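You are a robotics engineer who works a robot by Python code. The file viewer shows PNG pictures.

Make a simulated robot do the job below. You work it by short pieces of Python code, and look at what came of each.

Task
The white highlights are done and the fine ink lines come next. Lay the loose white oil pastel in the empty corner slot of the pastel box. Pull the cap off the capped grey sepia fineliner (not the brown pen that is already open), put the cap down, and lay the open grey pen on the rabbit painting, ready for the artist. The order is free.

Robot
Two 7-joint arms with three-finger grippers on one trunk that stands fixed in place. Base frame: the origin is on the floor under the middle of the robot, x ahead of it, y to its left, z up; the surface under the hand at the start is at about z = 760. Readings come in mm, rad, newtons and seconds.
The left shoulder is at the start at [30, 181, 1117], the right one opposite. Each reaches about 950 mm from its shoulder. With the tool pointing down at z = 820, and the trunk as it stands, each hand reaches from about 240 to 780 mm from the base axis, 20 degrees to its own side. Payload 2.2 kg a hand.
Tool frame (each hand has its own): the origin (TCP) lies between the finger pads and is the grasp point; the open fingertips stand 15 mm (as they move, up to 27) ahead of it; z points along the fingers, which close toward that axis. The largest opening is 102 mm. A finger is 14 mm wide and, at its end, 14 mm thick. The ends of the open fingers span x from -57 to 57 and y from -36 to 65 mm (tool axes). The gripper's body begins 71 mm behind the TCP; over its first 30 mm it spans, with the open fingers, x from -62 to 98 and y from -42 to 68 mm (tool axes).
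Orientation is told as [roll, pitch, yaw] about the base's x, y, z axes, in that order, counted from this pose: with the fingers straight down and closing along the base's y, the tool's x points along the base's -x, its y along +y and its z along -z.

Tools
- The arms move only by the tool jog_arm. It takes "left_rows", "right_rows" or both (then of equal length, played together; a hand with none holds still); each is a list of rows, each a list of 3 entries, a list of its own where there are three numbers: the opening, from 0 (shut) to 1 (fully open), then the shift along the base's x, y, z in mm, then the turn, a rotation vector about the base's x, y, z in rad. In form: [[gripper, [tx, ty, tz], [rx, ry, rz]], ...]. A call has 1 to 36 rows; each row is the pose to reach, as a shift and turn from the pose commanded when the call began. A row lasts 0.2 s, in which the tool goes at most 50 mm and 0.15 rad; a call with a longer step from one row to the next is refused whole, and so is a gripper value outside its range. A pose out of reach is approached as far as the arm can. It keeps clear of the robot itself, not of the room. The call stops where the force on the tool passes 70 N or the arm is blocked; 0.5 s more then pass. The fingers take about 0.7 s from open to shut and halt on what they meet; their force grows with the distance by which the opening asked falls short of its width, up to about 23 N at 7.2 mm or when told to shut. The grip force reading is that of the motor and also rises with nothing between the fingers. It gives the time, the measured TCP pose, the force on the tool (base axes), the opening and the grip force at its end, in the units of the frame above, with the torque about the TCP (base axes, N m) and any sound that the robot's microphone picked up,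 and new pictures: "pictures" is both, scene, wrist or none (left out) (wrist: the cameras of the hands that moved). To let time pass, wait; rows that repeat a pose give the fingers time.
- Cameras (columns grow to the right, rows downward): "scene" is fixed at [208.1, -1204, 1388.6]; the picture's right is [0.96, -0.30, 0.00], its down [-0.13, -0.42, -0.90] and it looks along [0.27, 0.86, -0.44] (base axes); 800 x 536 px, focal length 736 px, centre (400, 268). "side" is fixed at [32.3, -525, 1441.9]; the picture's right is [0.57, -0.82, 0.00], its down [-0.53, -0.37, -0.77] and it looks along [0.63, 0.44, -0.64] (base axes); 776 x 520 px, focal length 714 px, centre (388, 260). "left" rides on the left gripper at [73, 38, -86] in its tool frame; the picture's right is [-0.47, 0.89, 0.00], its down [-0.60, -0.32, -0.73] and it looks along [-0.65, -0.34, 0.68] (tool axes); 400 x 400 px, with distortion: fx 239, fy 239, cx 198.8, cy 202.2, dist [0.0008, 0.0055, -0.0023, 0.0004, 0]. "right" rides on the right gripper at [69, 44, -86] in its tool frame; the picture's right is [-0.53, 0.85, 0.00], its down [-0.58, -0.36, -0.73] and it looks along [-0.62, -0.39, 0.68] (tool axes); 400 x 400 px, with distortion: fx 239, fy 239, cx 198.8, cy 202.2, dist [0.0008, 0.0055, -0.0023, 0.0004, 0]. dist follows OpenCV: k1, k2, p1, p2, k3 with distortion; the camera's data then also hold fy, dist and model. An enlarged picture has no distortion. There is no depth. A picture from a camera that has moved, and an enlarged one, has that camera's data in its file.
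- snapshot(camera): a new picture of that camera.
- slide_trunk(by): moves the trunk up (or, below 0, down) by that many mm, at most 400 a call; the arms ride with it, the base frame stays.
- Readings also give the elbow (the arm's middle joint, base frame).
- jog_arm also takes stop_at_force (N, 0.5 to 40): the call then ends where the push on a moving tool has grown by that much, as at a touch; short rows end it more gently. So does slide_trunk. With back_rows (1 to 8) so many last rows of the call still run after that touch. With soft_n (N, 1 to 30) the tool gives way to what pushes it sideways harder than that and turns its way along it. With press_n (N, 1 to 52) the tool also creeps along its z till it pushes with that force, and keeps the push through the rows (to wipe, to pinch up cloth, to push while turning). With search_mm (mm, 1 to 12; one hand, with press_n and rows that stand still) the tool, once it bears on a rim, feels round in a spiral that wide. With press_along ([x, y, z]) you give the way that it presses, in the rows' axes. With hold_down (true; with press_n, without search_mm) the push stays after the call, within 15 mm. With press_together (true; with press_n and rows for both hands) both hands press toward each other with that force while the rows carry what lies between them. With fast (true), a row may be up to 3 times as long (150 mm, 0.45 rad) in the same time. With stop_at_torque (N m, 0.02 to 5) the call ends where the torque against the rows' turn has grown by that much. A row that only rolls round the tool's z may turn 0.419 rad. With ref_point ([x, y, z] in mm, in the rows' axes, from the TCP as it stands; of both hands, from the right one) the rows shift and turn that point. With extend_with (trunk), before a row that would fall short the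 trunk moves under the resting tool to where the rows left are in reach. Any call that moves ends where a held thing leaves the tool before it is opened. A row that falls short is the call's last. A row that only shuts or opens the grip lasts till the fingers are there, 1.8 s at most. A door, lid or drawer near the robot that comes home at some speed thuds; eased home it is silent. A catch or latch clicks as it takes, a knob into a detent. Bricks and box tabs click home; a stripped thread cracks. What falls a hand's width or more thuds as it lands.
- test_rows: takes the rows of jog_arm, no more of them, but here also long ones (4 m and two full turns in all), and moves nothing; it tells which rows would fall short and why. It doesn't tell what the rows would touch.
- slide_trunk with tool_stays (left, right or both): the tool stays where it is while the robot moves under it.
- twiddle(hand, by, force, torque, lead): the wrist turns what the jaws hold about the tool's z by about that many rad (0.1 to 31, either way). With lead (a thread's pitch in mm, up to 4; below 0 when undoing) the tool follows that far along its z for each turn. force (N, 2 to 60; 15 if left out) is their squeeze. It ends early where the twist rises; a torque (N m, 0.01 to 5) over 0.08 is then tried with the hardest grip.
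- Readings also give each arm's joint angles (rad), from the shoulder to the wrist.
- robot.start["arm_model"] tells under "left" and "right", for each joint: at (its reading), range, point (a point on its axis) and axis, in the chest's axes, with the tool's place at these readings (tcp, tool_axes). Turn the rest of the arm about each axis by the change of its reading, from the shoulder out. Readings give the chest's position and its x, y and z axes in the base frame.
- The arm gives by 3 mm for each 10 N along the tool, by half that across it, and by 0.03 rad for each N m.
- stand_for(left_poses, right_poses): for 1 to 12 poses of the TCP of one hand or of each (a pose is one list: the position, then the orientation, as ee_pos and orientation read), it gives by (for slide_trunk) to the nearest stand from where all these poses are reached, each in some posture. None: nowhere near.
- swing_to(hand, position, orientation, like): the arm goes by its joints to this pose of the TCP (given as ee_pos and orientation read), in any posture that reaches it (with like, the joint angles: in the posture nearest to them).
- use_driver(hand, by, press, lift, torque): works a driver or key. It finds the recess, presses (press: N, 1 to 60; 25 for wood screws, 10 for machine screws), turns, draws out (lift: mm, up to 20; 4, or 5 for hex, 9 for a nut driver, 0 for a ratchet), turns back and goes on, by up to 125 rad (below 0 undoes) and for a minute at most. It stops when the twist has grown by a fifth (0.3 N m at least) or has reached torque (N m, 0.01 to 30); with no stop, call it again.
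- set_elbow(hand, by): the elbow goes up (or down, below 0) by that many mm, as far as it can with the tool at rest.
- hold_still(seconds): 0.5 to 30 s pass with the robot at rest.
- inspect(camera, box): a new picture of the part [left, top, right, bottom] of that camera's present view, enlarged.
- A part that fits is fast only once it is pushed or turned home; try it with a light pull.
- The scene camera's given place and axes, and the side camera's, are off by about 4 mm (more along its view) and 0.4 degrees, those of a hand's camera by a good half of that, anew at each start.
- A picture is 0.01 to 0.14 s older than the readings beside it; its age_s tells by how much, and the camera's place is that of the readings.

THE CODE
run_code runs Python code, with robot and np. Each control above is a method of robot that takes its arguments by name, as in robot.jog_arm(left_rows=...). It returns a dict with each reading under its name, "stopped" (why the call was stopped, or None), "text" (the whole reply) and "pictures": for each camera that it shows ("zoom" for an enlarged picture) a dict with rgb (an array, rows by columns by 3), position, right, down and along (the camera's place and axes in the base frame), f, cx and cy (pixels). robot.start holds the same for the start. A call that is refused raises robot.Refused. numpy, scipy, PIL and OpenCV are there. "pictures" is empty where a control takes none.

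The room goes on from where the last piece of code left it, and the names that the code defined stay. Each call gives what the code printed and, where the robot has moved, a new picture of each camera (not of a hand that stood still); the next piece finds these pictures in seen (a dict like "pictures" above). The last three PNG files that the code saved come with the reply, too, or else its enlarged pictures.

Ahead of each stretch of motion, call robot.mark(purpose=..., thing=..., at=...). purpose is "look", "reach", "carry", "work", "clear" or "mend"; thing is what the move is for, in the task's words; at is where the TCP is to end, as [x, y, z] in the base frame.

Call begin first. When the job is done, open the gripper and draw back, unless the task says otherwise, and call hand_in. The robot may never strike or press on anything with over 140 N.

Request:
begin()

```text
The code runs in /workdir/runs/start0.
time_s: 0.0
left_ee_pos: [607.4, 66.5, 1029.4]
left_orientation: [0.001, 0.003, -0.001]
left_wrist_force: [0.0, -0.3, 0.4]
left_ft_torque: [0.03, -0.01, 0.01]
left_width: 100.1
left_gripper_force: 0.1
left_joint angles: [-0.267, 0.682, 0.129, 1.316, -0.374, 1.136, 0.447]
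left_elbow: [298.7, 197.7, 1373.8]
right_ee_pos: [508.5, -415.7, 1069.6]
right_orientation: [0.001, 0.002, 0.0]
right_wrist_force: [-0.5, 0.3, -0.4]
right_ft_torque: [0.02, -0.02, -0.03]
right_width: 99.6
right_gripper_force: 0.1
right_joint angles: [0.318, 0.253, 0.185, 1.477, -0.367, 1.138, -0.178]
right_elbow: [182.7, -343.1, 1414.3]
trunk travel left (down, up): [-201.0, 339.0]
chest position: [4.3, -1.2, 1114.9]
chest axes: [[1.0, -0.0002, -0.0034], [0.0002, 1.0, 0.0011], [0.0034, -0.0011, 1.0]]
at 0 s; pictures: scene, right, left, side
```

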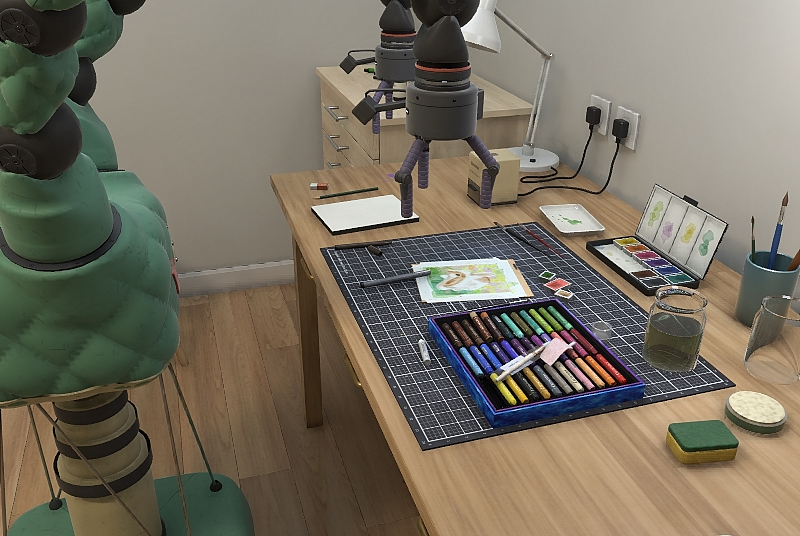

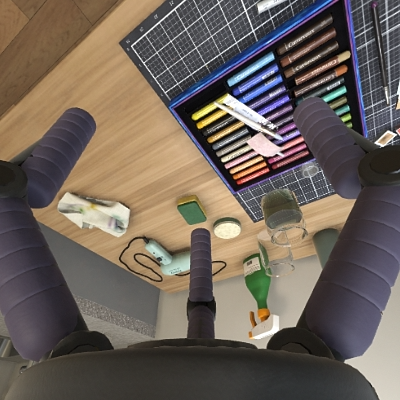

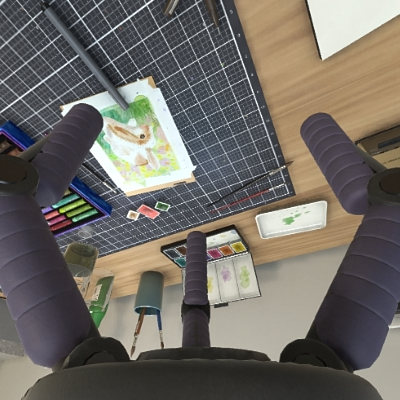

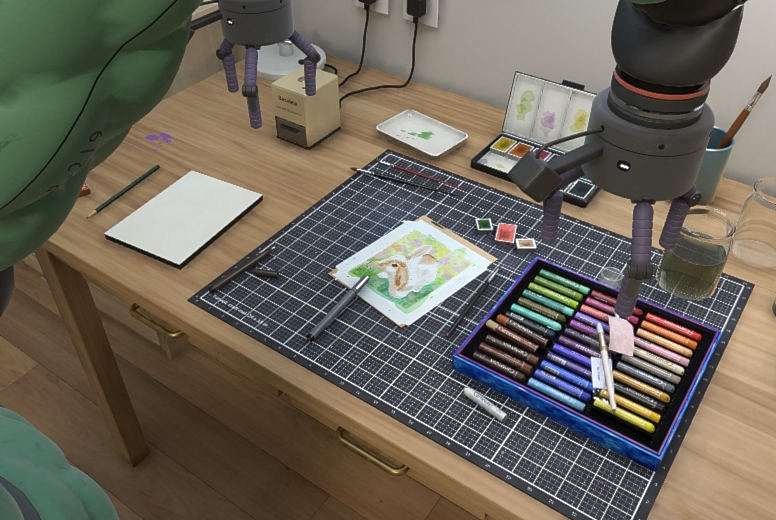

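```python
from PIL import Image
print(robot.start.keys())
for k,v in robot.start['pictures'].items():
    print(k, {a:(b if a!='rgb' else b.shape) for a,b in v.items()})
print(robot.start['arm_model'])
z1=robot.inspect(camera='side',box=[440,240,740,480])
z2=robot.inspect(camera='side',box=[290,200,510,360])
z3=robot.inspect(camera='scene',box=[400,280,660,450])
print({a:(b if a!='rgb' else b.shape) for a,b in z1['pictures']['zoom'].items()})
```

```text
dict_keys(['stopped', 'text', 'time_s', 'left_ee_pos', 'left_orientation', 'left_wrist_force', 'left_ft_torque', 'left_width', 'left_gripper_force', 'left_joint angles', 'left_elbow', 'right_ee_pos', 'right_orientation', 'right_wrist_force', 'right_ft_torque', 'right_width', 'right_gripper_force', 'right_joint angles', 'right_elbow', 'trunk travel left (down, up)', 'chest position', 'chest axes', 'pictures', 'arm_model'])
scene {'position': array([  208.1, -1204. ,  1388.6]), 'right': array([ 0.9553, -0.2956,  0.    ]), 'down': array([-0.131 , -0.4233, -0.8965]), 'along': array([ 0.265 ,  0.8564, -0.4431]), 'f': 736.3, 'cx': 400.0, 'cy': 268.0, 'age_s': 0.046, 'rgb': (536, 800, 3)}
right {'position': array([ 438.3, -372.8, 1155.9]), 'right': array([ 5.341e-01,  8.455e-01, -3.000e-04]), 'down': array([ 0.5782, -0.365 ,  0.7297]), 'along': array([ 0.6168, -0.3899, -0.6837]), 'f': 239.0, 'cx': 198.8, 'cy': 202.2, 'fy': 239.0, 'dist': array([ 0.0008,  0.0055, -0.0023,  0.0004,  0.    ]), 'model': 'radial', 'age_s': 0.039, 'rgb': (400, 400, 3)}
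left {'position': array([ 533.1,  102.7, 1113.5]), 'right': array([0.4648, 0.8855, 0.001 ]), 'down': array([ 0.605 , -0.3185,  0.7297]), 'along': array([ 0.6464, -0.3385, -0.6837]), 'f': 239.0, 'cx': 198.8, 'cy': 202.2, 'fy': 239.0, 'dist': array([ 0.0008,  0.0055, -0.0023,  0.0004,  0.    ]), 'model': 'radial', 'age_s': 0.031, 'rgb': (400, 400, 3)}
side {'position': array([  32.3, -525. , 1441.9]), 'right': array([ 0.5722, -0.8201,  0.    ]), 'down': array([-0.5281, -0.3685, -0.7651]), 'along': array([ 0.6275,  0.4378, -0.6439]), 'f': 714.3, 'cx': 388.0, 'cy': 260.0, 'age_s': 0.044, 'rgb': (520, 776, 3)}
{'left': {'at': [-0.26686, 0.68277, 0.12881, 1.31615, -0.37402, 1.13534, 0.44628], 'range': [[-2.25147, 2.25147], [-1.46608, 2.05949], [-0.45379, 1.65806], [0.03491, 2.56563], [-2.86234, 2.86234], [-2.00713, 2.00713], [-3.00197, 3.00197]], 'point': [[26.8, 124.9, -156.1], [26.2, 182.5, 1.2], [139.7, 203.2, 148.7], [295.6, 197.9, 259.0], [405.5, 160.7, 245.1], [598.3, 68.5, 147.2], [598.7, 68.5, 77.2]], 'axis': [[-0.0032, 0.3439, 0.939], [0.2649, 0.9057, -0.3309], [0.2649, 0.9057, -0.3309], [0.2649, 0.9057, -0.3309], [-0.8202, 0.3921, 0.4167], [0.4318, 0.902, 0.0014], [-0.0057, 0.0012, 1.0]], 'slides': [False, False, False, False, False, False, False], 'tcp': [599.6, 68.3, -81.3], 'tool_axes': [[-1.0, 0.0002, -0.0057], [0.0002, 1.0, -0.0012], [0.0057, -0.0012, -1.0]]}, 'right': {'at': [0.31852, 0.25237, 0.18448, 1.47655, -0.366, 1.13883, -0.1789], 'range': [[-2.25147, 2.25147], [-1.46608, 2.05949], [-0.45379, 1.65806], [0.03491, 2.56563], [-2.86234, 2.86234], [-2.00713, 2.00713], [-3.00197, 3.00197]], 'point': [[26.8, -122.7, -155.8], [26.2, -180.0, 1.6], [70.1, -255.7, 167.1], [177.6, -341.6, 299.6], [288.7, -375.6, 286.2], [499.2, -413.7, 189.0], [499.6, -413.8, 119.0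]], 'axis': [[0.0032, 0.3419, -0.9398], [0.312, 0.8925, 0.3257], [0.312, 0.8925, 0.3257], [0.312, 0.8925, 0.3257], [0.8959, -0.1623, -0.4135], [0.1782, 0.984, -0.0001], [0.0056, -0.0011, -1.0]], 'slides': [False, False, False, False, False, False, False], 'tcp': [500.5, -414.0, -39.5], 'tool_axes': [[-1.0, 0.0003, -0.0056], [0.0003, 1.0, -0.0011], [0.0056, -0.0011, -1.0]]}}
{'position': array([  32.3, -525. , 1441.9]), 'right': array([ 0.5722, -0.8201,  0.    ]), 'down': array([-0.5281, -0.3685, -0.7651]), 'along': array([ 0.6275,  0.4378, -0.6439]), 'f': 1547.7, 'cx': -49.7, 'cy': 43.3, 'age_s': 0.044, 'rgb': (520, 776, 3)}
at 0 s; pictures: 002_zoom.png, 003_zoom.png, 004_zoom.png
```

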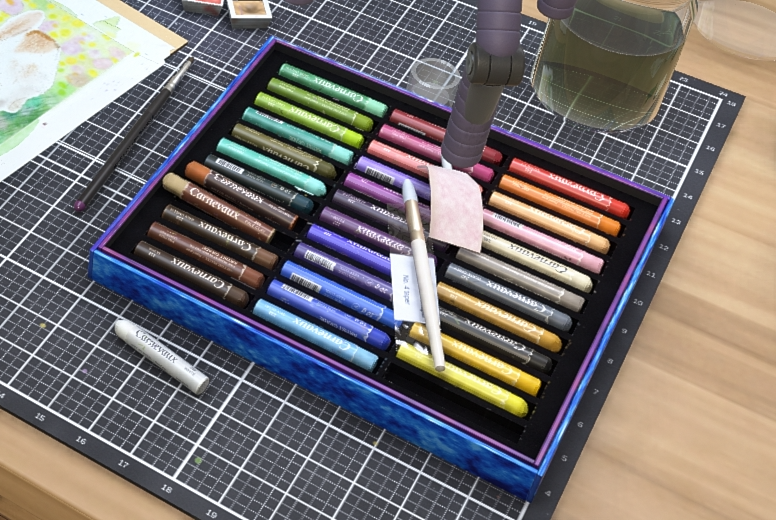

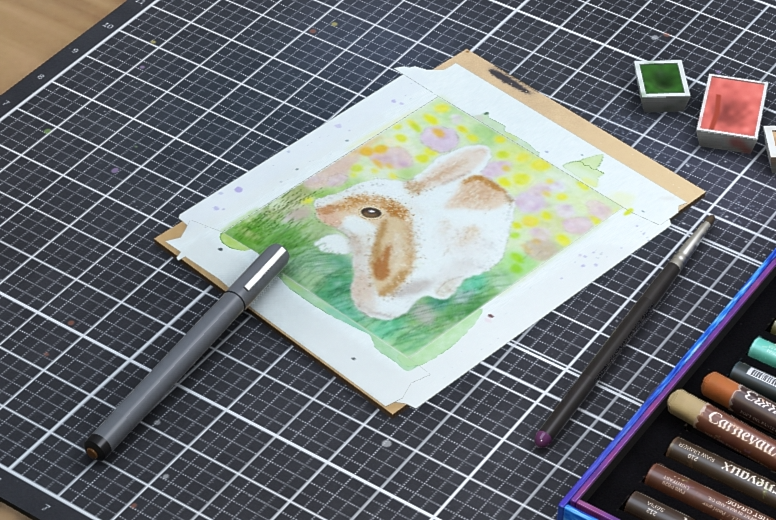

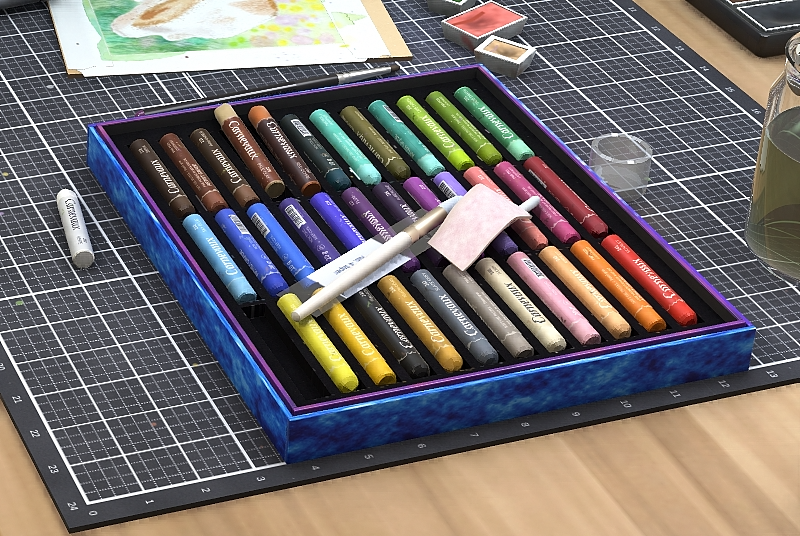

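```python
import cv2
from scipy.spatial.transform import Rotation as Rot
def ray(p,u,v):
    if 'dist' in p and p.get('dist') is not None and np.any(p['dist']):
        K=np.array([[p['f'],0,p['cx']],[0,p.get('fy',p['f']),p['cy']],[0,0,1.]])
        x,y=cv2.undistortPoints(np.array([[[u,v]]],float),K,np.array(p['dist']))[0,0]
    else:
        x,y=(u-p['cx'])/p['f'],(v-p['cy'])/p['f']
    d=p['right']*x+p['down']*y+p['along']
    return np.array(p['position']),d/np.linalg.norm(d)
def onz(p,u,v,z):
    o,d=ray(p,u,v); return o+d*(z-o[2])/d[2]
def tri(*obs):
    A=np.zeros((3,3));b=np.zeros(3)
    for p,u,v in obs:
        o,d=ray(p,u,v); M=np.eye(3)-np.outer(d,d);A+=M;b+=M@o
    X=np.linalg.solve(A,b)
    res=[np.linalg.norm(np.cross(X-ray(p,u,v)[0],ray(p,u,v)[1])) for p,u,v in obs]
    return X.round(1),np.round(res,1)
def proj(p,X):
    d=np.array(X,float)-p['position']
    z=d@p['along']
    return np.array([p['cx']+p['f']*(d@p['right'])/z,p['cy']+p['f']*(d@p['down'])/z])
def zoom(cam,box):
    return robot.inspect(camera=cam,box=box)['pictures']['zoom']
np.set_printoptions(suppress=True,precision=3)
Z1=z1['pictures']['zoom'];Z2=z2['pictures']['zoom'];Z3=z3['pictures']['zoom']
A1=zoom('side',[560,380,700,474])
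A2=zoom('scene',[440,350,580,444])
A3=zoom('right',[150,50,270,170])
```

```text
at 0 s; pictures: 005_zoom.png, 006_zoom.png, 007_zoom.png
```

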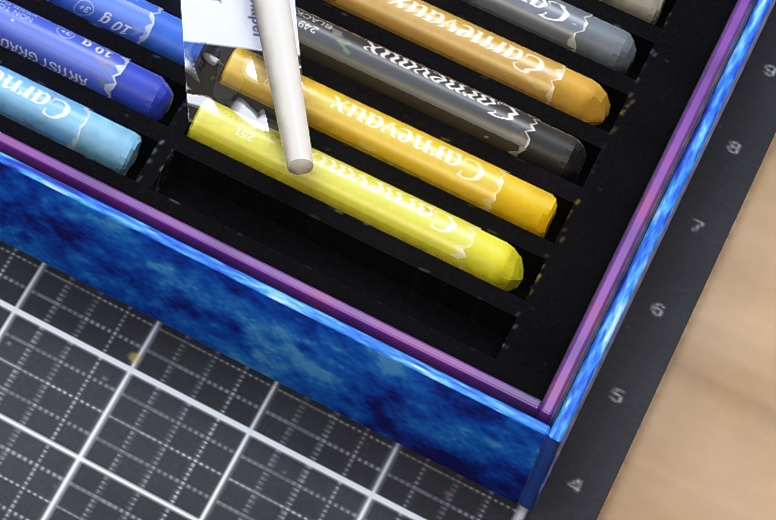

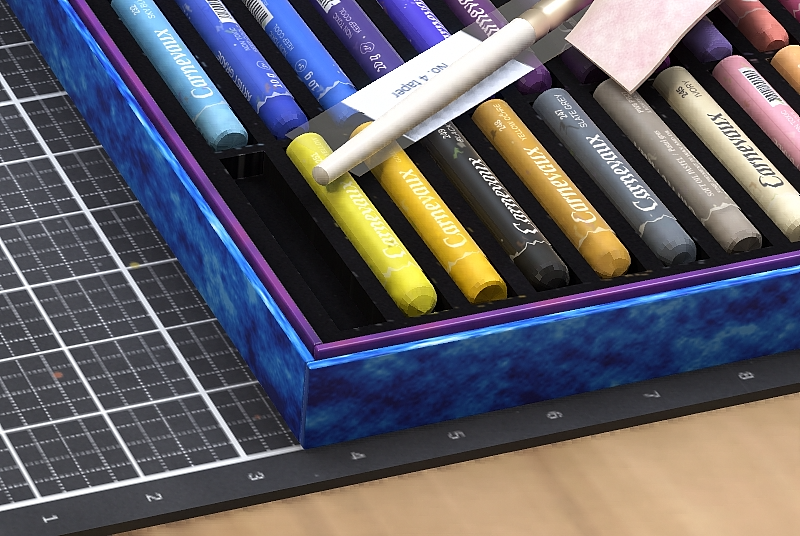

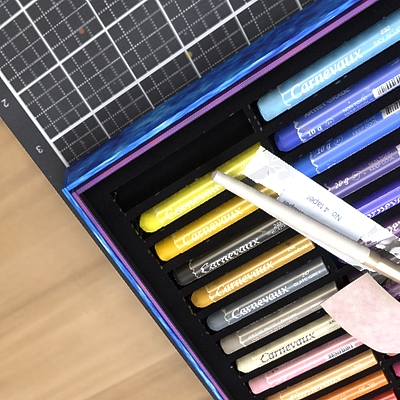

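```python
B1=zoom('side',[425,350,555,437])
B2=zoom('scene',[365,300,498,389])
B3=zoom('right',[230,0,330,100])
```

```text
at 0 s; pictures: 008_zoom.png, 009_zoom.png, 010_zoom.png
```

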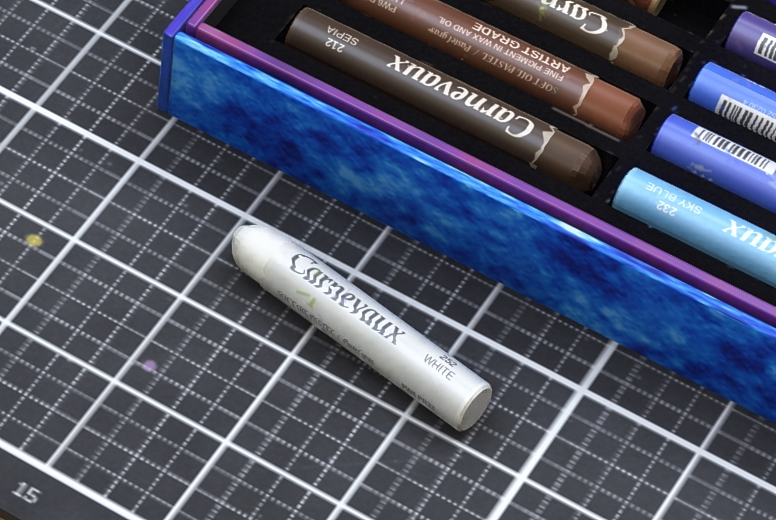

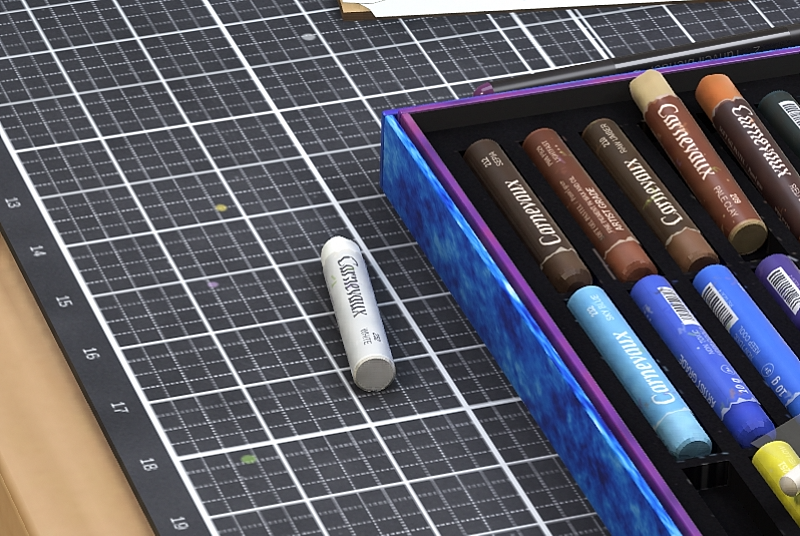

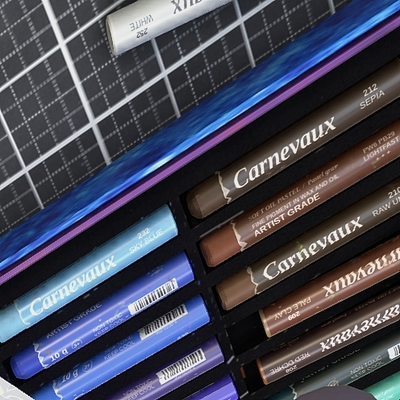

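```python
C1=zoom('side',[275,265,405,352])
C2=zoom('scene',[335,235,468,324])
C3=zoom('left',[20,0,160,140])
```

```text
at 0 s; pictures: 011_zoom.png, 012_zoom.png, 013_zoom.png
```

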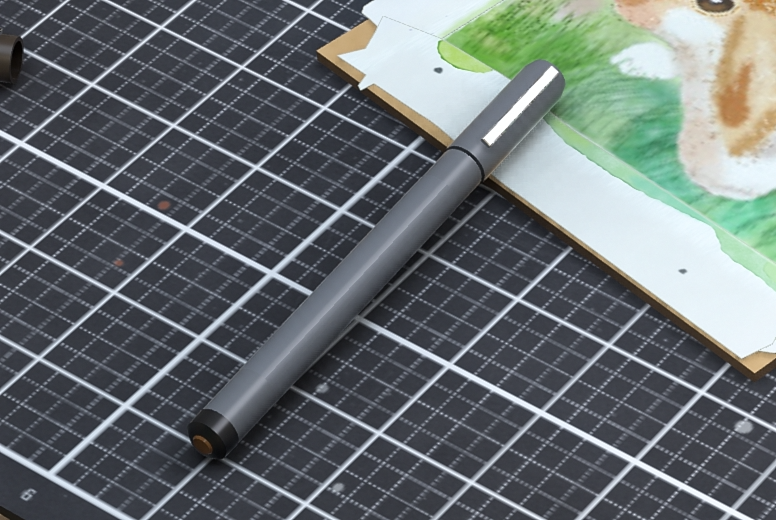

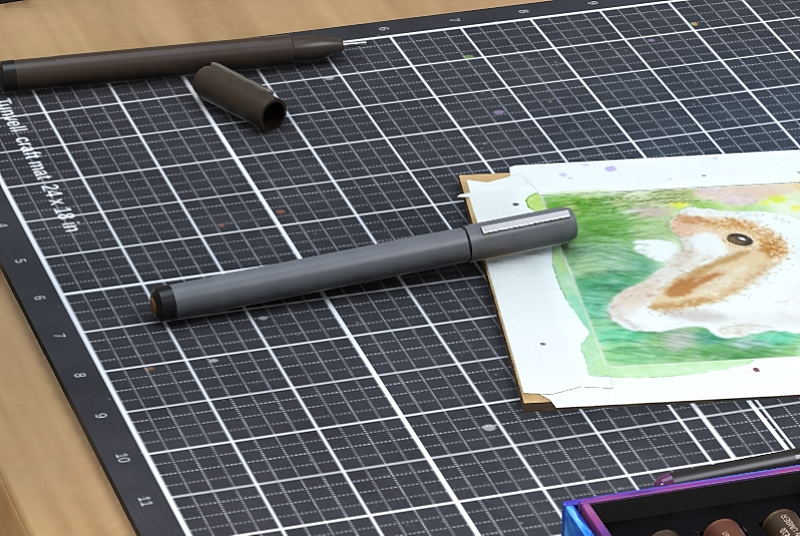

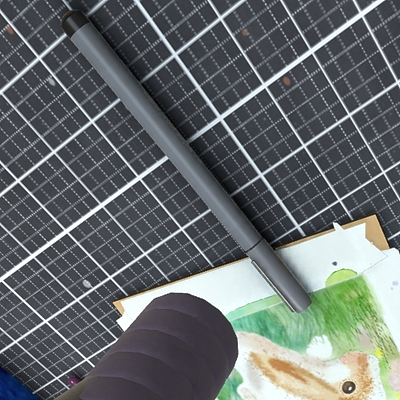

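```python
print('yellow spot',tri((B1,34,241),(B2,221,208)))
print('purple spot',tri((B1,150,366),(B2,212,285)))
print('spot y2',tri((A1,134,358),(A2,134,265),(A3,178,54)))
print('spot red',tri((A1,450,493),(A2,58,375),(A3,81,32)))
print('box corner top',tri((A1,553,432),(A2,307,364),(A3,63,190)))
print('box corner bot',tri((A1,526,510),(A2,304,449)))
print('brush end',tri((A1,300,166),(A2,320,175),(A3,215,176)))
print('yellow tip',tri((A1,516,274),(A2,424,304),(A3,141,223)))
print('pastel flat end',tri((B1,476,409),(B2,374,374),(B3,111,35)))
print('pastel tip',tri((B1,236,240),(B2,336,243)))
print('pen butt',tri((C1,202,444),(C2,153,304),(C3,72,14)))
print('pen spot',tri((C1,164,205),(C2,280,212),(C3,287,82)))
print('board corner',tri((C1,318,52),(C2,459,175),(C3,376,215)))
print('dot',tri((C1,683,271),(C2,543,344)))
print('clip end',tri((C1,487,141),(C2,482,230)))
print('clip top',tri((C1,554,69),(C2,569,213)))
print('seam',tri((C1,466,167),(C2,467,244),(C3,255,246)))
print('cap end',tri((C1,548,76),(C2,574,224),(C3,303,307)))
D1=zoom('side',[500,40,776,330])
D2=zoom('scene',[320,0,560,230])
D3=zoom('side',[190,0,390,134])
```

```text
yellow spot (array([ 506.2, -254.9,  781.6]), array([2.1, 2.1]))
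purple spot (array([ 493.1, -289.4,  781.3]), array([2.2, 2.2]))
spot y2 (array([ 541.1, -431.4,  777.8]), array([2.3, 2.3, 1.2]))
spot red (array([ 513.7, -477.4,  792.4]), array([26.8, 13.6, 19.9]))
box corner top (array([ 555. , -504.3,  798.1]), array([3.7, 3.5, 2.8]))
box corner bot (array([ 551.2, -508.6,  778.6]), array([1.8, 1.8]))
brush end (array([ 585.4, -441.4,  801.4]), array([3.8, 3.1, 3. ]))
yellow tip (array([ 591.8, -485.3,  792.3]), array([4.2, 1.9, 3.1]))
pastel flat end (array([ 520. , -342.5,  782.2]), array([3.1, 3.3, 2.7]))
pastel tip (array([ 525.9, -289.2,  787.1]), array([1.5, 1.5]))
pen butt (array([491.8, -71.6, 774.3]), array([7.4, 7.6, 4. ]))
pen spot (array([547.6, -13.6, 770.1]), array([7.3, 7.4, 3.8]))
board corner (array([607. , -10.9, 773.2]), array([7.8, 7.1, 4. ]))
dot (array([ 584.3, -141.3,  787.1]), array([2.3, 2.3]))
clip end (array([583.1, -88.9, 799.1]), array([2.4, 2.4]))
clip top (array([610.9, -87.2, 799.7]), array([2.3, 2.3]))
seam (array([590.5, -68.1, 778.5]), array([7.5, 6.9, 3.9]))
cap end (array([624.7, -66.8, 780.2]), array([7.2, 6.1, 3.6]))
at 0 s; pictures: 014_zoom.png, 015_zoom.png, 016_zoom.png
```

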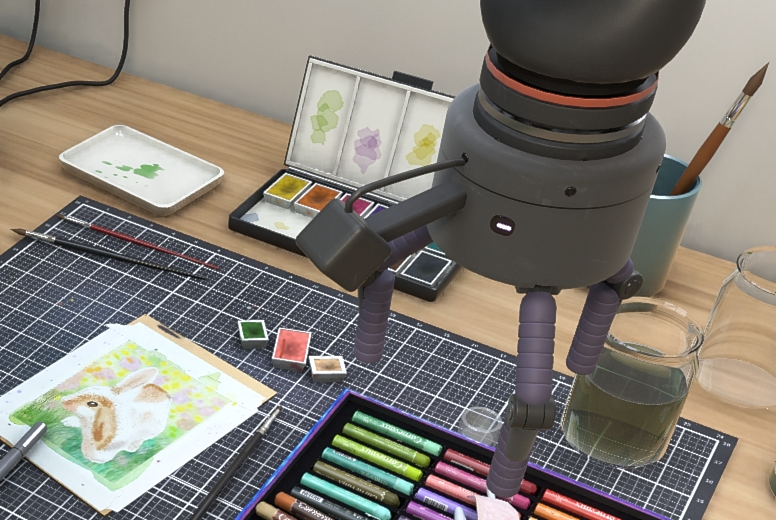

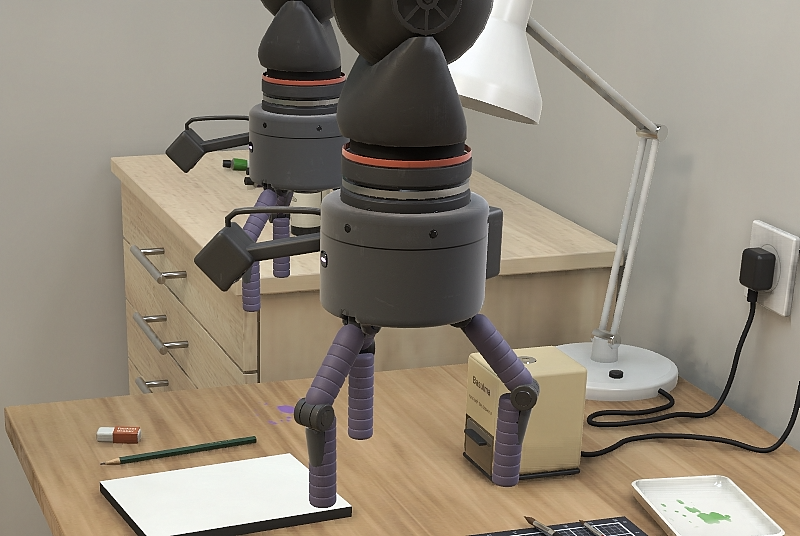

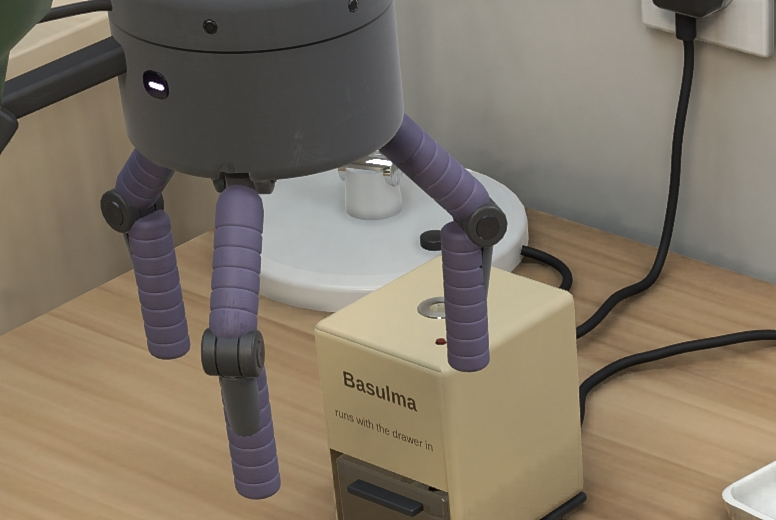

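```python
def mosaic(cam,box,s=4):
    base=robot.snapshot(camera=cam)['pictures'][cam]
    H,W=base['rgb'].shape[:2]
    l,t,r,b=box
    out=dict(position=base['position'],right=base['right'],down=base['down'],along=base['along'],f=base['f']*s,cx=(base['cx']-l)*s,cy=(base['cy']-t)*s)
    img=np.zeros((int((b-t)*s),int((r-l)*s),3),np.uint8)
    w,h=W//s,H//s
    xs=list(range(l,r-w,w-12))+[r-w]; ys=list(range(t,b-h,h-12))+[b-h]
    for y in ys:
        for x in xs:
            z=zoom(cam,[x,y,x+w,y+h])
            k=out['f']/z['f']
            M=np.array([[k,0,out['cx']-k*z['cx']],[0,k,out['cy']-k*z['cy']]])
            wi=cv2.warpAffine(z['rgb'],M,img.shape[1::-1],flags=cv2.INTER_CUBIC)
            m=cv2.warpAffine(np.ones(z['rgb'].shape[:2],np.uint8),M,img.shape[1::-1],flags=cv2.INTER_NEAREST)
            m=cv2.erode(m,np.ones((5,5),np.uint8))>0
            img[m]=wi[m]
    out['rgb']=img
    return out
def rect(p,x0,x1,y0,y1,z,s=2):
    # image: columns along -y, rows along -x
    ys=y1-np.arange(int((y1-y0)*s))/s; xs=x1-np.arange(int((x1-x0)*s))/s
    Y,X=np.meshgrid(ys,xs)
    d=np.stack([X,Y,np.full_like(X,z)],-1)-p['position']
    zz=d@p['along']
    u=p['cx']+p['f']*(d@p['right'])/zz; v=p['cy']+p['f']*(d@p['down'])/zz
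    u[zz<0]=-10
    return cv2.remap(p['rgb'],u.astype(np.float32),v.astype(np.float32),cv2.INTER_CUBIC)
MS={}
MS['side']=mosaic('side',[180,140,776,520],4)
MS['scene']=mosaic('scene',[310,210,750,460],5)
MS['left']=mosaic('left',[0,0,310,270],3)
MS['right']=mosaic('right',[110,0,400,240],3)
ims=[rect(MS[c],420,960,-560,160,762,1.3) for c in ['side','scene','left','right']]
Image.fromarray(np.vstack([np.hstack(ims[:2]),np.hstack(ims[2:])])).save('rect.png')
```

```text
at 0 s; pictures: rect.png
```

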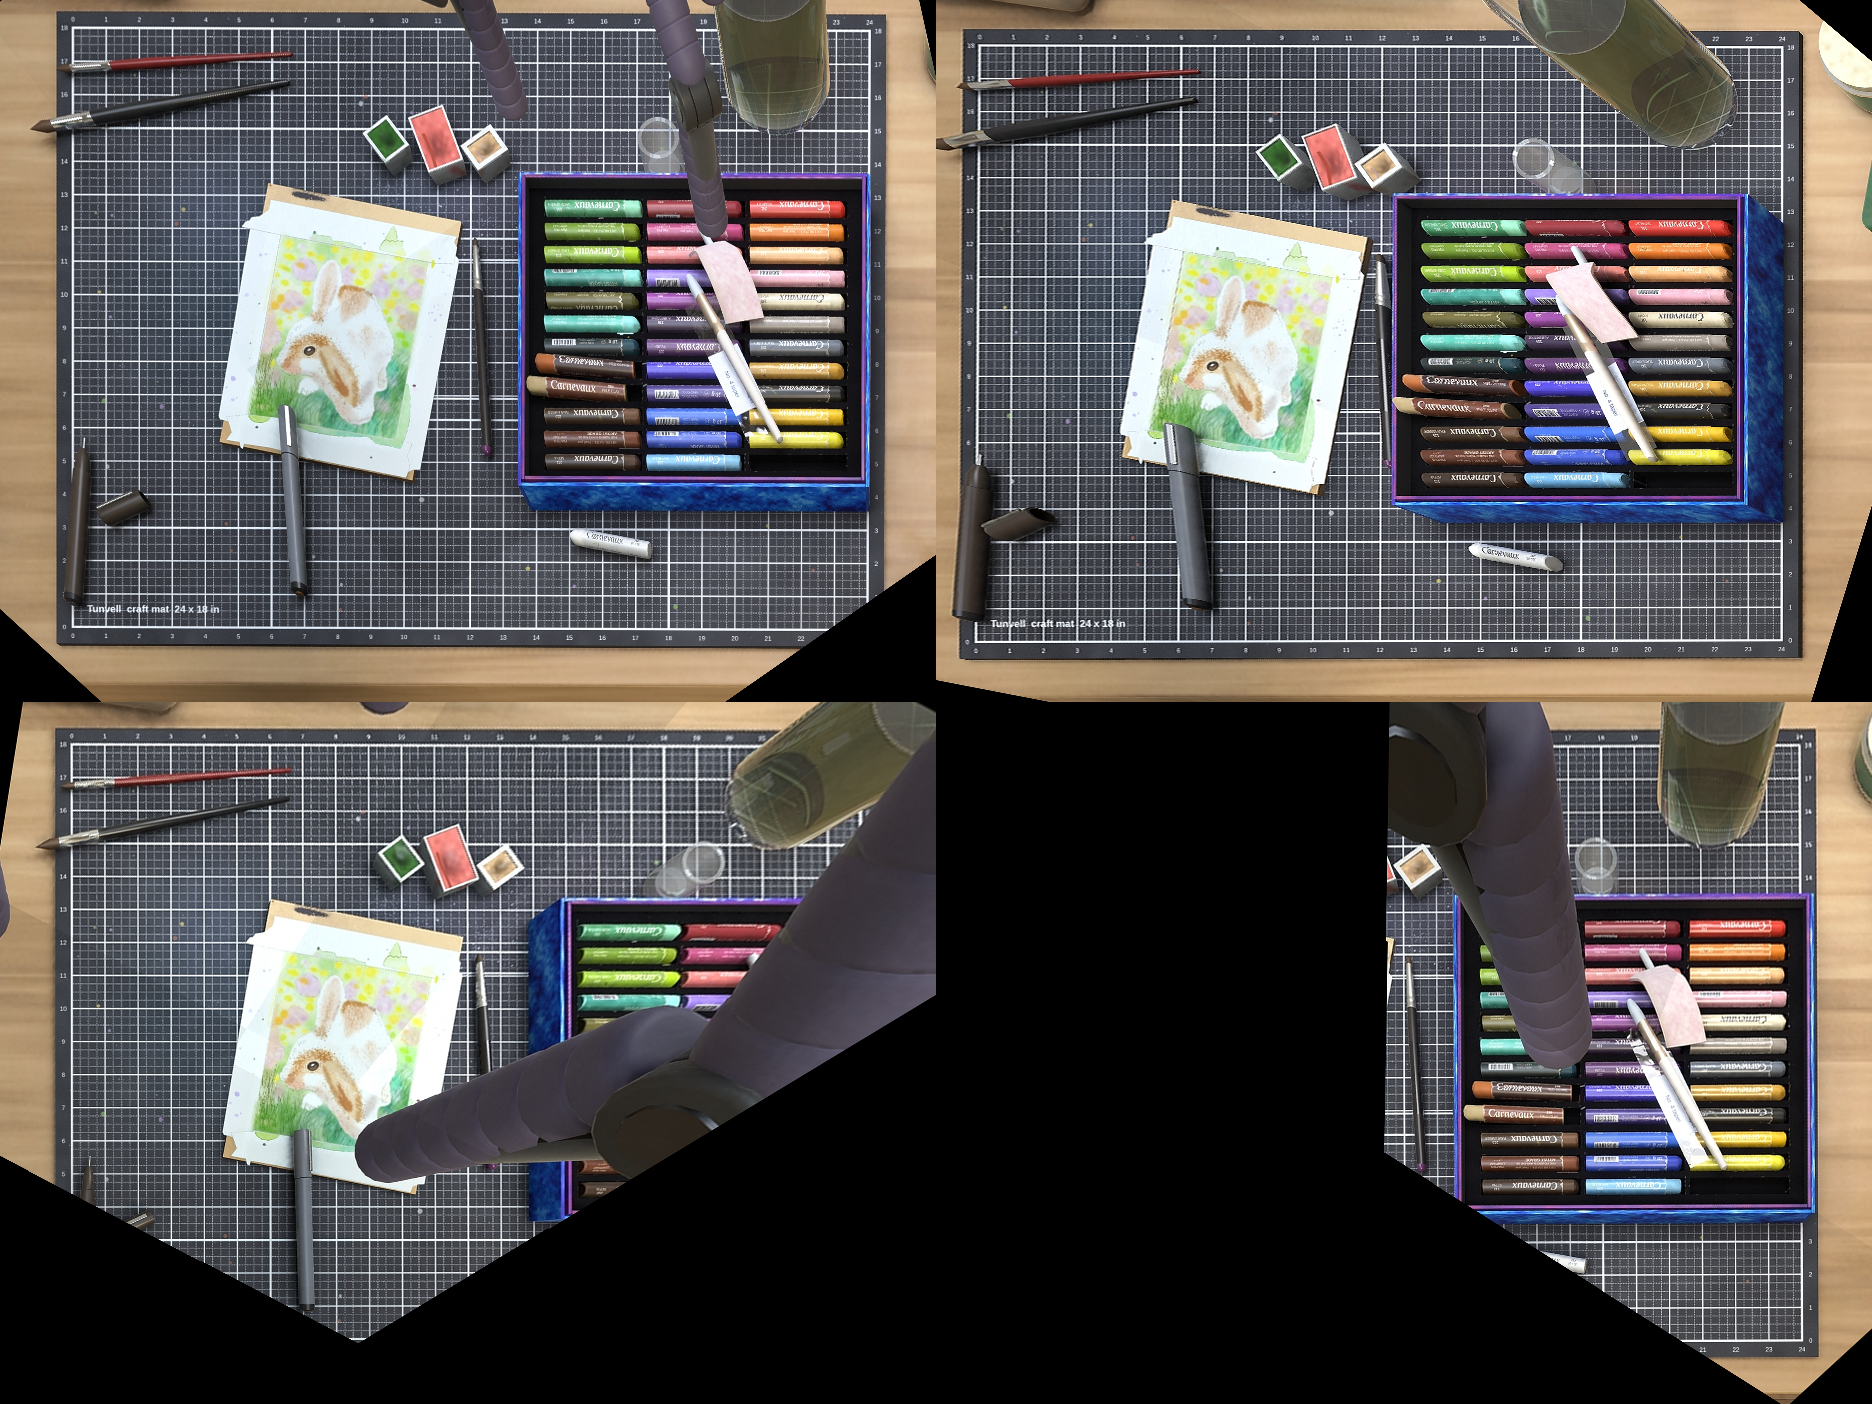

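```python
from scipy.optimize import least_squares
from scipy.ndimage import map_coordinates, gaussian_filter1d
P=25.4
# mat frame: X = j*P (ahead), Y = -i*P, Z up
def projN(p,X):
    d=np.asarray(X,float)-p['position']; z=d@p['along']
    return np.stack([p['cx']+p['f']*(d@p['right'])/z,p['cy']+p['f']*(d@p['down'])/z],-1)
def moved(p,q):
    R=Rot.from_rotvec(q[3:6]).as_matrix(); o=dict(p)
    o['position']=p['position']+q[:3]
    for k in ['right','down','along']: o[k]=R@p[k]
    return o
def detect(pm,half=9,win=2.5,minc=45):
    g=pm['rgb'].astype(np.float32).min(-1); H,W=g.shape
    t=np.arange(-half,half+.01,0.1); A,B=np.meshgrid(t,t,indexing='ij')
    out=[]
    for i in range(1,24):
        for j in range(1,18):
            c=np.array([j*P,-i*P,0])
            if (c-pm['position'])@pm['along']<30: continue
            uv0=projN(pm,c)
            if not(0<uv0[0]<W and 0<uv0[1]<H): continue
            uv=projN(pm,np.stack([A+c[0],B+c[1],0*A],-1))
            if uv[...,0].min()<2 or uv[...,1].min()<2 or uv[...,0].max()>W-3 or uv[...,1].max()>H-3: continue
            pa=cv2.remap(g,uv[...,0].astype(np.float32),uv[...,1].astype(np.float32),cv2.INTER_LINEAR)
            ok=True;off=[]
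            for ax in (1,0):
                es=[]
                for sel in (t<-2,t>2):
                    pr=(pa[:,sel].mean(1) if ax==1 else pa[sel].mean(0))
                    pr=gaussian_filter1d(pr,3); m=np.abs(t)<=win
                    k=np.argmax(np.where(m,pr,-1)); con=pr[k]-np.median(pr)
                    if con<minc or abs(t[k])>win-.15: ok=False
                    w=np.clip(pr-(pr[k]-con*.5),0,None)*(np.abs(t-t[k])<1.8)
                    if (w>0).sum()>30: ok=False
                    es.append((w*t).sum()/max(w.sum(),1e-6))
                if abs(es[0]-es[1])>0.5: ok=False
                off.append(np.mean(es))
            if ok: out.append((c,projN(pm,c+[off[0],off[1],0])))
    return np.array([o[0] for o in out]),np.array([o[1] for o in out])
def pnp(pm,X,uv):
    r=least_squares(lambda q:(projN(moved(pm,q),X)-uv).ravel(),np.zeros(6),loss='soft_l1',f_scale=0.5,x_scale=[1,1,1,.002,.002,.002])
    return moved(pm,r.x),np.sqrt(np.mean(r.fun**2)),r.x
init={'side':[((0,0),(73,627)),((0,18),(73,28)),((24,18),(869,31)),((22,0),(801,629))],
'scene':[((0,0),(40,642)),((0,18),(44,45)),((24,18),(846,47)),((24,0),(846,640))],
'left':[((0,18),(72,42)),((10,18),(401,42)),((0,5),(72,472)),((9,0),(371,637))],
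'right':[((24,18),(863,44)),((24,0),(866,638)),((17,18),(632,45)),((21,0),(767,638))]}
O0=np.array([470,104,762.])
PM={};OBS={}
for c in init:
    X=np.array([[j*P,-i*P,0] for (i,j),_ in init[c]])
    uv=np.array([proj(MS[c],[960-r/1.3,160-cc/1.3,762]) for _,(cc,r) in init[c]])
    pm=moved(MS[c],np.r_[-O0,0,0,0])
    pm,e,_=pnp(pm,X,uv)
    for it in range(3):
        X,uv=detect(pm); pm,e,_=pnp(pm,X,uv)
    PM[c]=pm;OBS[c]=(X,uv)
    Rb=np.array([MS[c][k] for k in ['right','down','along']]).T; Rm=np.array([pm[k] for k in ['right','down','along']]).T
    R=Rb@Rm.T
    print(c,len(X),round(e,2),'origin by position',MS[c]['position']-pm['position'],'rot deg',np.degrees(Rot.from_matrix(R).as_rotvec()))
```

```text
side 189 0.43 origin by position [471.778 104.491 761.662] rot deg [ 0.004 -0.243 -0.225]
scene 173 0.32 origin by position [473.414 112.119 761.034] rot deg [0.352 0.29  0.266]
left 142 0.18 origin by position [470.941 103.705 763.046] rot deg [0.191 0.118 0.043]
right 44 0.76 origin by position [468.586 103.862 762.404] rot deg [-0.006 -0.008  0.249]
at 0 s; pictures: none, as the robot has not moved
```

```python
def fit(pm,its=3,**kw):
    for it in range(its):
        X,uv=detect(pm,**kw); pm,e,_=pnp(pm,X,uv)
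        r=np.linalg.norm(projN(pm,X)-uv,axis=1); k=r<max(3*np.median(r),.3)
        X,uv=X[k],uv[k]; pm,e,_=pnp(pm,X,uv)
    return pm,X,uv,e
for c in PM:
    PM[c],X,uv,e=fit(PM[c]);OBS[c]=(X,uv)
    print(c,len(X),round(e,2),MS[c]['position']-PM[c]['position'])
O=np.array([470.3,104.3,762.3])
def cal(z,c):
    o=dict(z)
    for k in ['right','down','along']: o[k]=PM[c][k]
    o['position']=PM[c]['position']+O
    return o
a1,b1,c1,d1,d3,zz1,zz2=[cal(z,'side') for z in (A1,B1,C1,D1,D3,Z1,Z2)]
a2,b2,c2,d2,zz3=[cal(z,'scene') for z in (A2,B2,C2,D2,Z3)]
a3,b3=[cal(z,'right') for z in (A3,B3)]; c3=cal(C3,'left')
print('yellow spot',tri((b1,34,241),(b2,221,208)))
print('spot y2',tri((a1,134,358),(a2,134,265),(a3,178,54)))
print('box corner top',tri((a1,553,432),(a2,307,364),(a3,63,190)))
print('box purple corner top',tri((a1,545,409),(a2,318,346),(a3,75,190)))
print('box corner bot',tri((a1,526,510),(a2,304,449)))
print('brush end',tri((a1,300,166),(a2,320,175),(a3,215,176)))
print('yellow tip',tri((a1,516,274),(a2,424,304),(a3,141,223)))
print('pastel flat end',tri((b1,476,409),(b2,374,374),(b3,111,35)))
print('pastel tip',tri((b1,236,240),(b2,336,243)))
print('pen butt',tri((c1,202,444),(c2,153,304),(c3,72,14)))
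print('pen spot',tri((c1,164,205),(c2,280,212),(c3,287,82)))
print('board corner',tri((c1,318,52),(c2,459,175),(c3,376,215)))
print('dot',tri((c1,683,271),(c2,543,344)))
print('clip end',tri((c1,487,141),(c2,482,230)))
print('clip top',tri((c1,554,69),(c2,569,213)))
print('seam',tri((c1,466,167),(c2,467,244),(c3,255,246)))
print('cap end',tri((c1,548,76),(c2,574,224),(c3,303,307)))
E1=zoom('scene',[380,135,513,224])
E2=zoom('side',[520,195,720,329])
E3=zoom('scene',[340,60,473,149])
```

```text
side 186 0.07 [471.788 104.485 761.667]
scene 171 0.07 [473.418 112.122 761.028]
left 141 0.05 [470.942 103.701 763.047]
right 41 0.06 [468.684 103.848 762.486]
yellow spot (array([ 516.4, -244.9,  762.1]), array([0., 0.]))
spot y2 (array([ 547.4, -430.9,  764.8]), array([1.9, 1.2, 1.6]))
box corner top (array([ 560.9, -505.6,  786.9]), array([0.5, 0.6, 0.4]))
box purple corner top (array([ 564.7, -501.6,  787.4]), array([0.7, 0.3, 0.9]))
box corner bot (array([ 561.1, -506.1,  761.9]), array([0.1, 0.1]))
brush end (array([ 592.7, -441.2,  789. ]), array([0.3, 0.3, 0.5]))
yellow tip (array([ 598.7, -486.2,  780.5]), array([0.1, 1. , 1.1]))
pastel flat end (array([ 526.7, -339.2,  767.4]), array([0.4, 0. , 0.4]))
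pastel tip (array([ 536.3, -280.4,  768.2]), array([0.7, 0.7]))
pen butt (array([493.2, -72.1, 767.2]), array([0.6, 0.5, 0.3]))
pen spot (array([549.9, -13.4, 762.1]), array([0.1, 0.3, 0.3]))
board corner (array([610.2, -10.6, 764.9]), array([0.4, 0.3, 0.2]))
dot (array([ 597.7, -126.7,  766. ]), array([0., 0.]))
clip end (array([597. , -72.1, 777.5]), array([0.2, 0.2]))
clip top (array([625.6, -70.2, 778.1]), array([0., 0.]))
seam (array([593.2, -68.6, 771.1]), array([0.3, 0.3, 0.1]))
cap end (array([627.8, -67.3, 772.7]), array([0.4, 0.6, 0.4]))
at 0 s; pictures: 061_zoom.png, 062_zoom.png, 063_zoom.png
```

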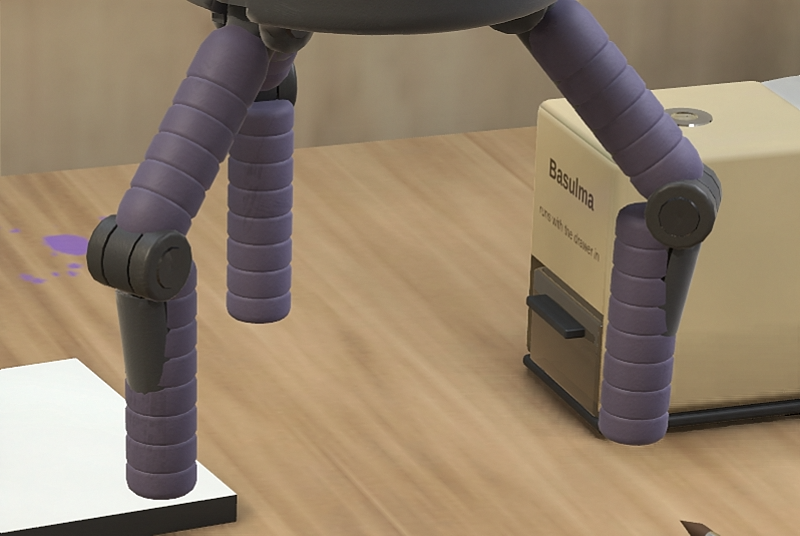

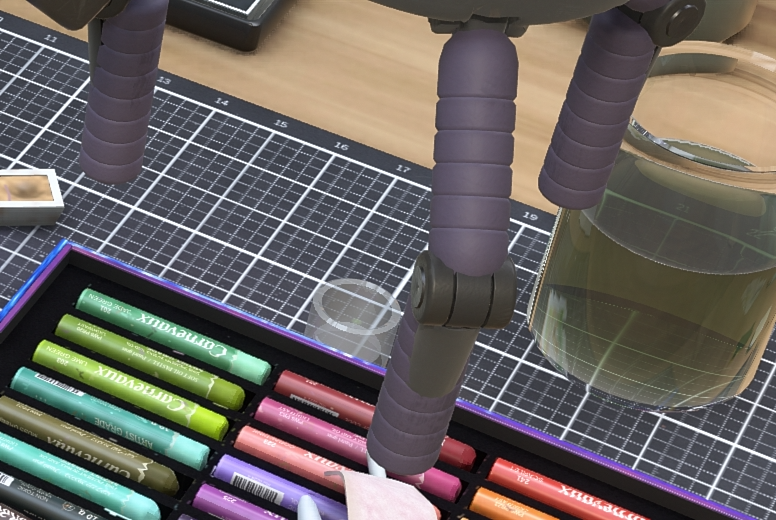

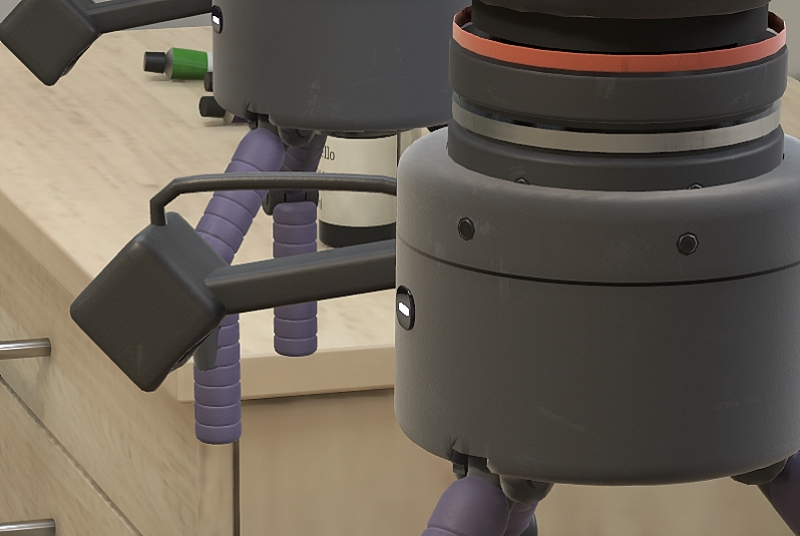

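```python
e1=cal(E1,'scene');e2=cal(E2,'side');e3=cal(E3,'scene')
R0=np.diag([-1.,1,-1])
def toolR(o): return Rot.from_euler('xyz',o).as_matrix()@R0
S=robot.start
ts=[tri((e1,161,488),(e2,402,455)),tri((e1,259,314),(e2,110.5,168)),tri((e1,633,434),(e2,569,192))]
for t,r in ts: print('R',toolR(S['right_orientation']).T@(t-S['right_ee_pos']),r)
print(np.mean([t for t,r in ts],0)-S['right_ee_pos'])
ts=[tri((e3,218,439),(d3,258,488)),tri((e3,295,352),(d3,170,351))]
for t,r in ts: print('L',toolR(S['left_orientation']).T@(t-S['left_ee_pos']),r)
t3=onz(d3,469,363,np.mean([t[2] for t,r in ts]));print(toolR(S['left_orientation']).T@(t3-S['left_ee_pos']))
print(np.mean([t for t,r in ts]+[t3],0)-S['left_ee_pos'])
def bright(im,g=0.45): return (255*(im/255.)**g).astype(np.uint8)
def avgzoom(cam,box,n=6):
    zs=[zoom(cam,box) for _ in range(n)]; z=dict(zs[0]); z['rgb']=np.mean([q['rgb'] for q in zs],0); return z
F1=cal(avgzoom('side',[570,385,699,471]),'side');F2=cal(avgzoom('scene',[440,350,573,439]),'scene');F3=cal(avgzoom('right',[165,65,245,145]),'right')
for n,F in zip('123',(F1,F2,F3)):
    im=(255*np.clip(F['rgb']/70,0,1)**.7).astype(np.uint8)
    if n=='3': im=cv2.resize(im,None,fx=2,fy=2,interpolation=cv2.INTER_CUBIC)
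    Image.fromarray(im).save(f'f{n}.png')
```

```text
R [ 52.072 -30.714  13.773] [0. 0.]
R [ 1.573 56.386 13.66 ] [0. 0.]
R [-48.728 -30.314  13.672] [0.1 0.1]
[ -1.667  -1.533 -13.7  ]
L [ 51.725 -29.567  15.226] [0.3 0.3]
L [ 1.912 56.683 14.962] [0.1 0.1]
[-48.817 -29.877  14.824]
[ -1.653  -0.904 -15.   ]
at 0 s; pictures: f1.png, f2.png, f3.png
```

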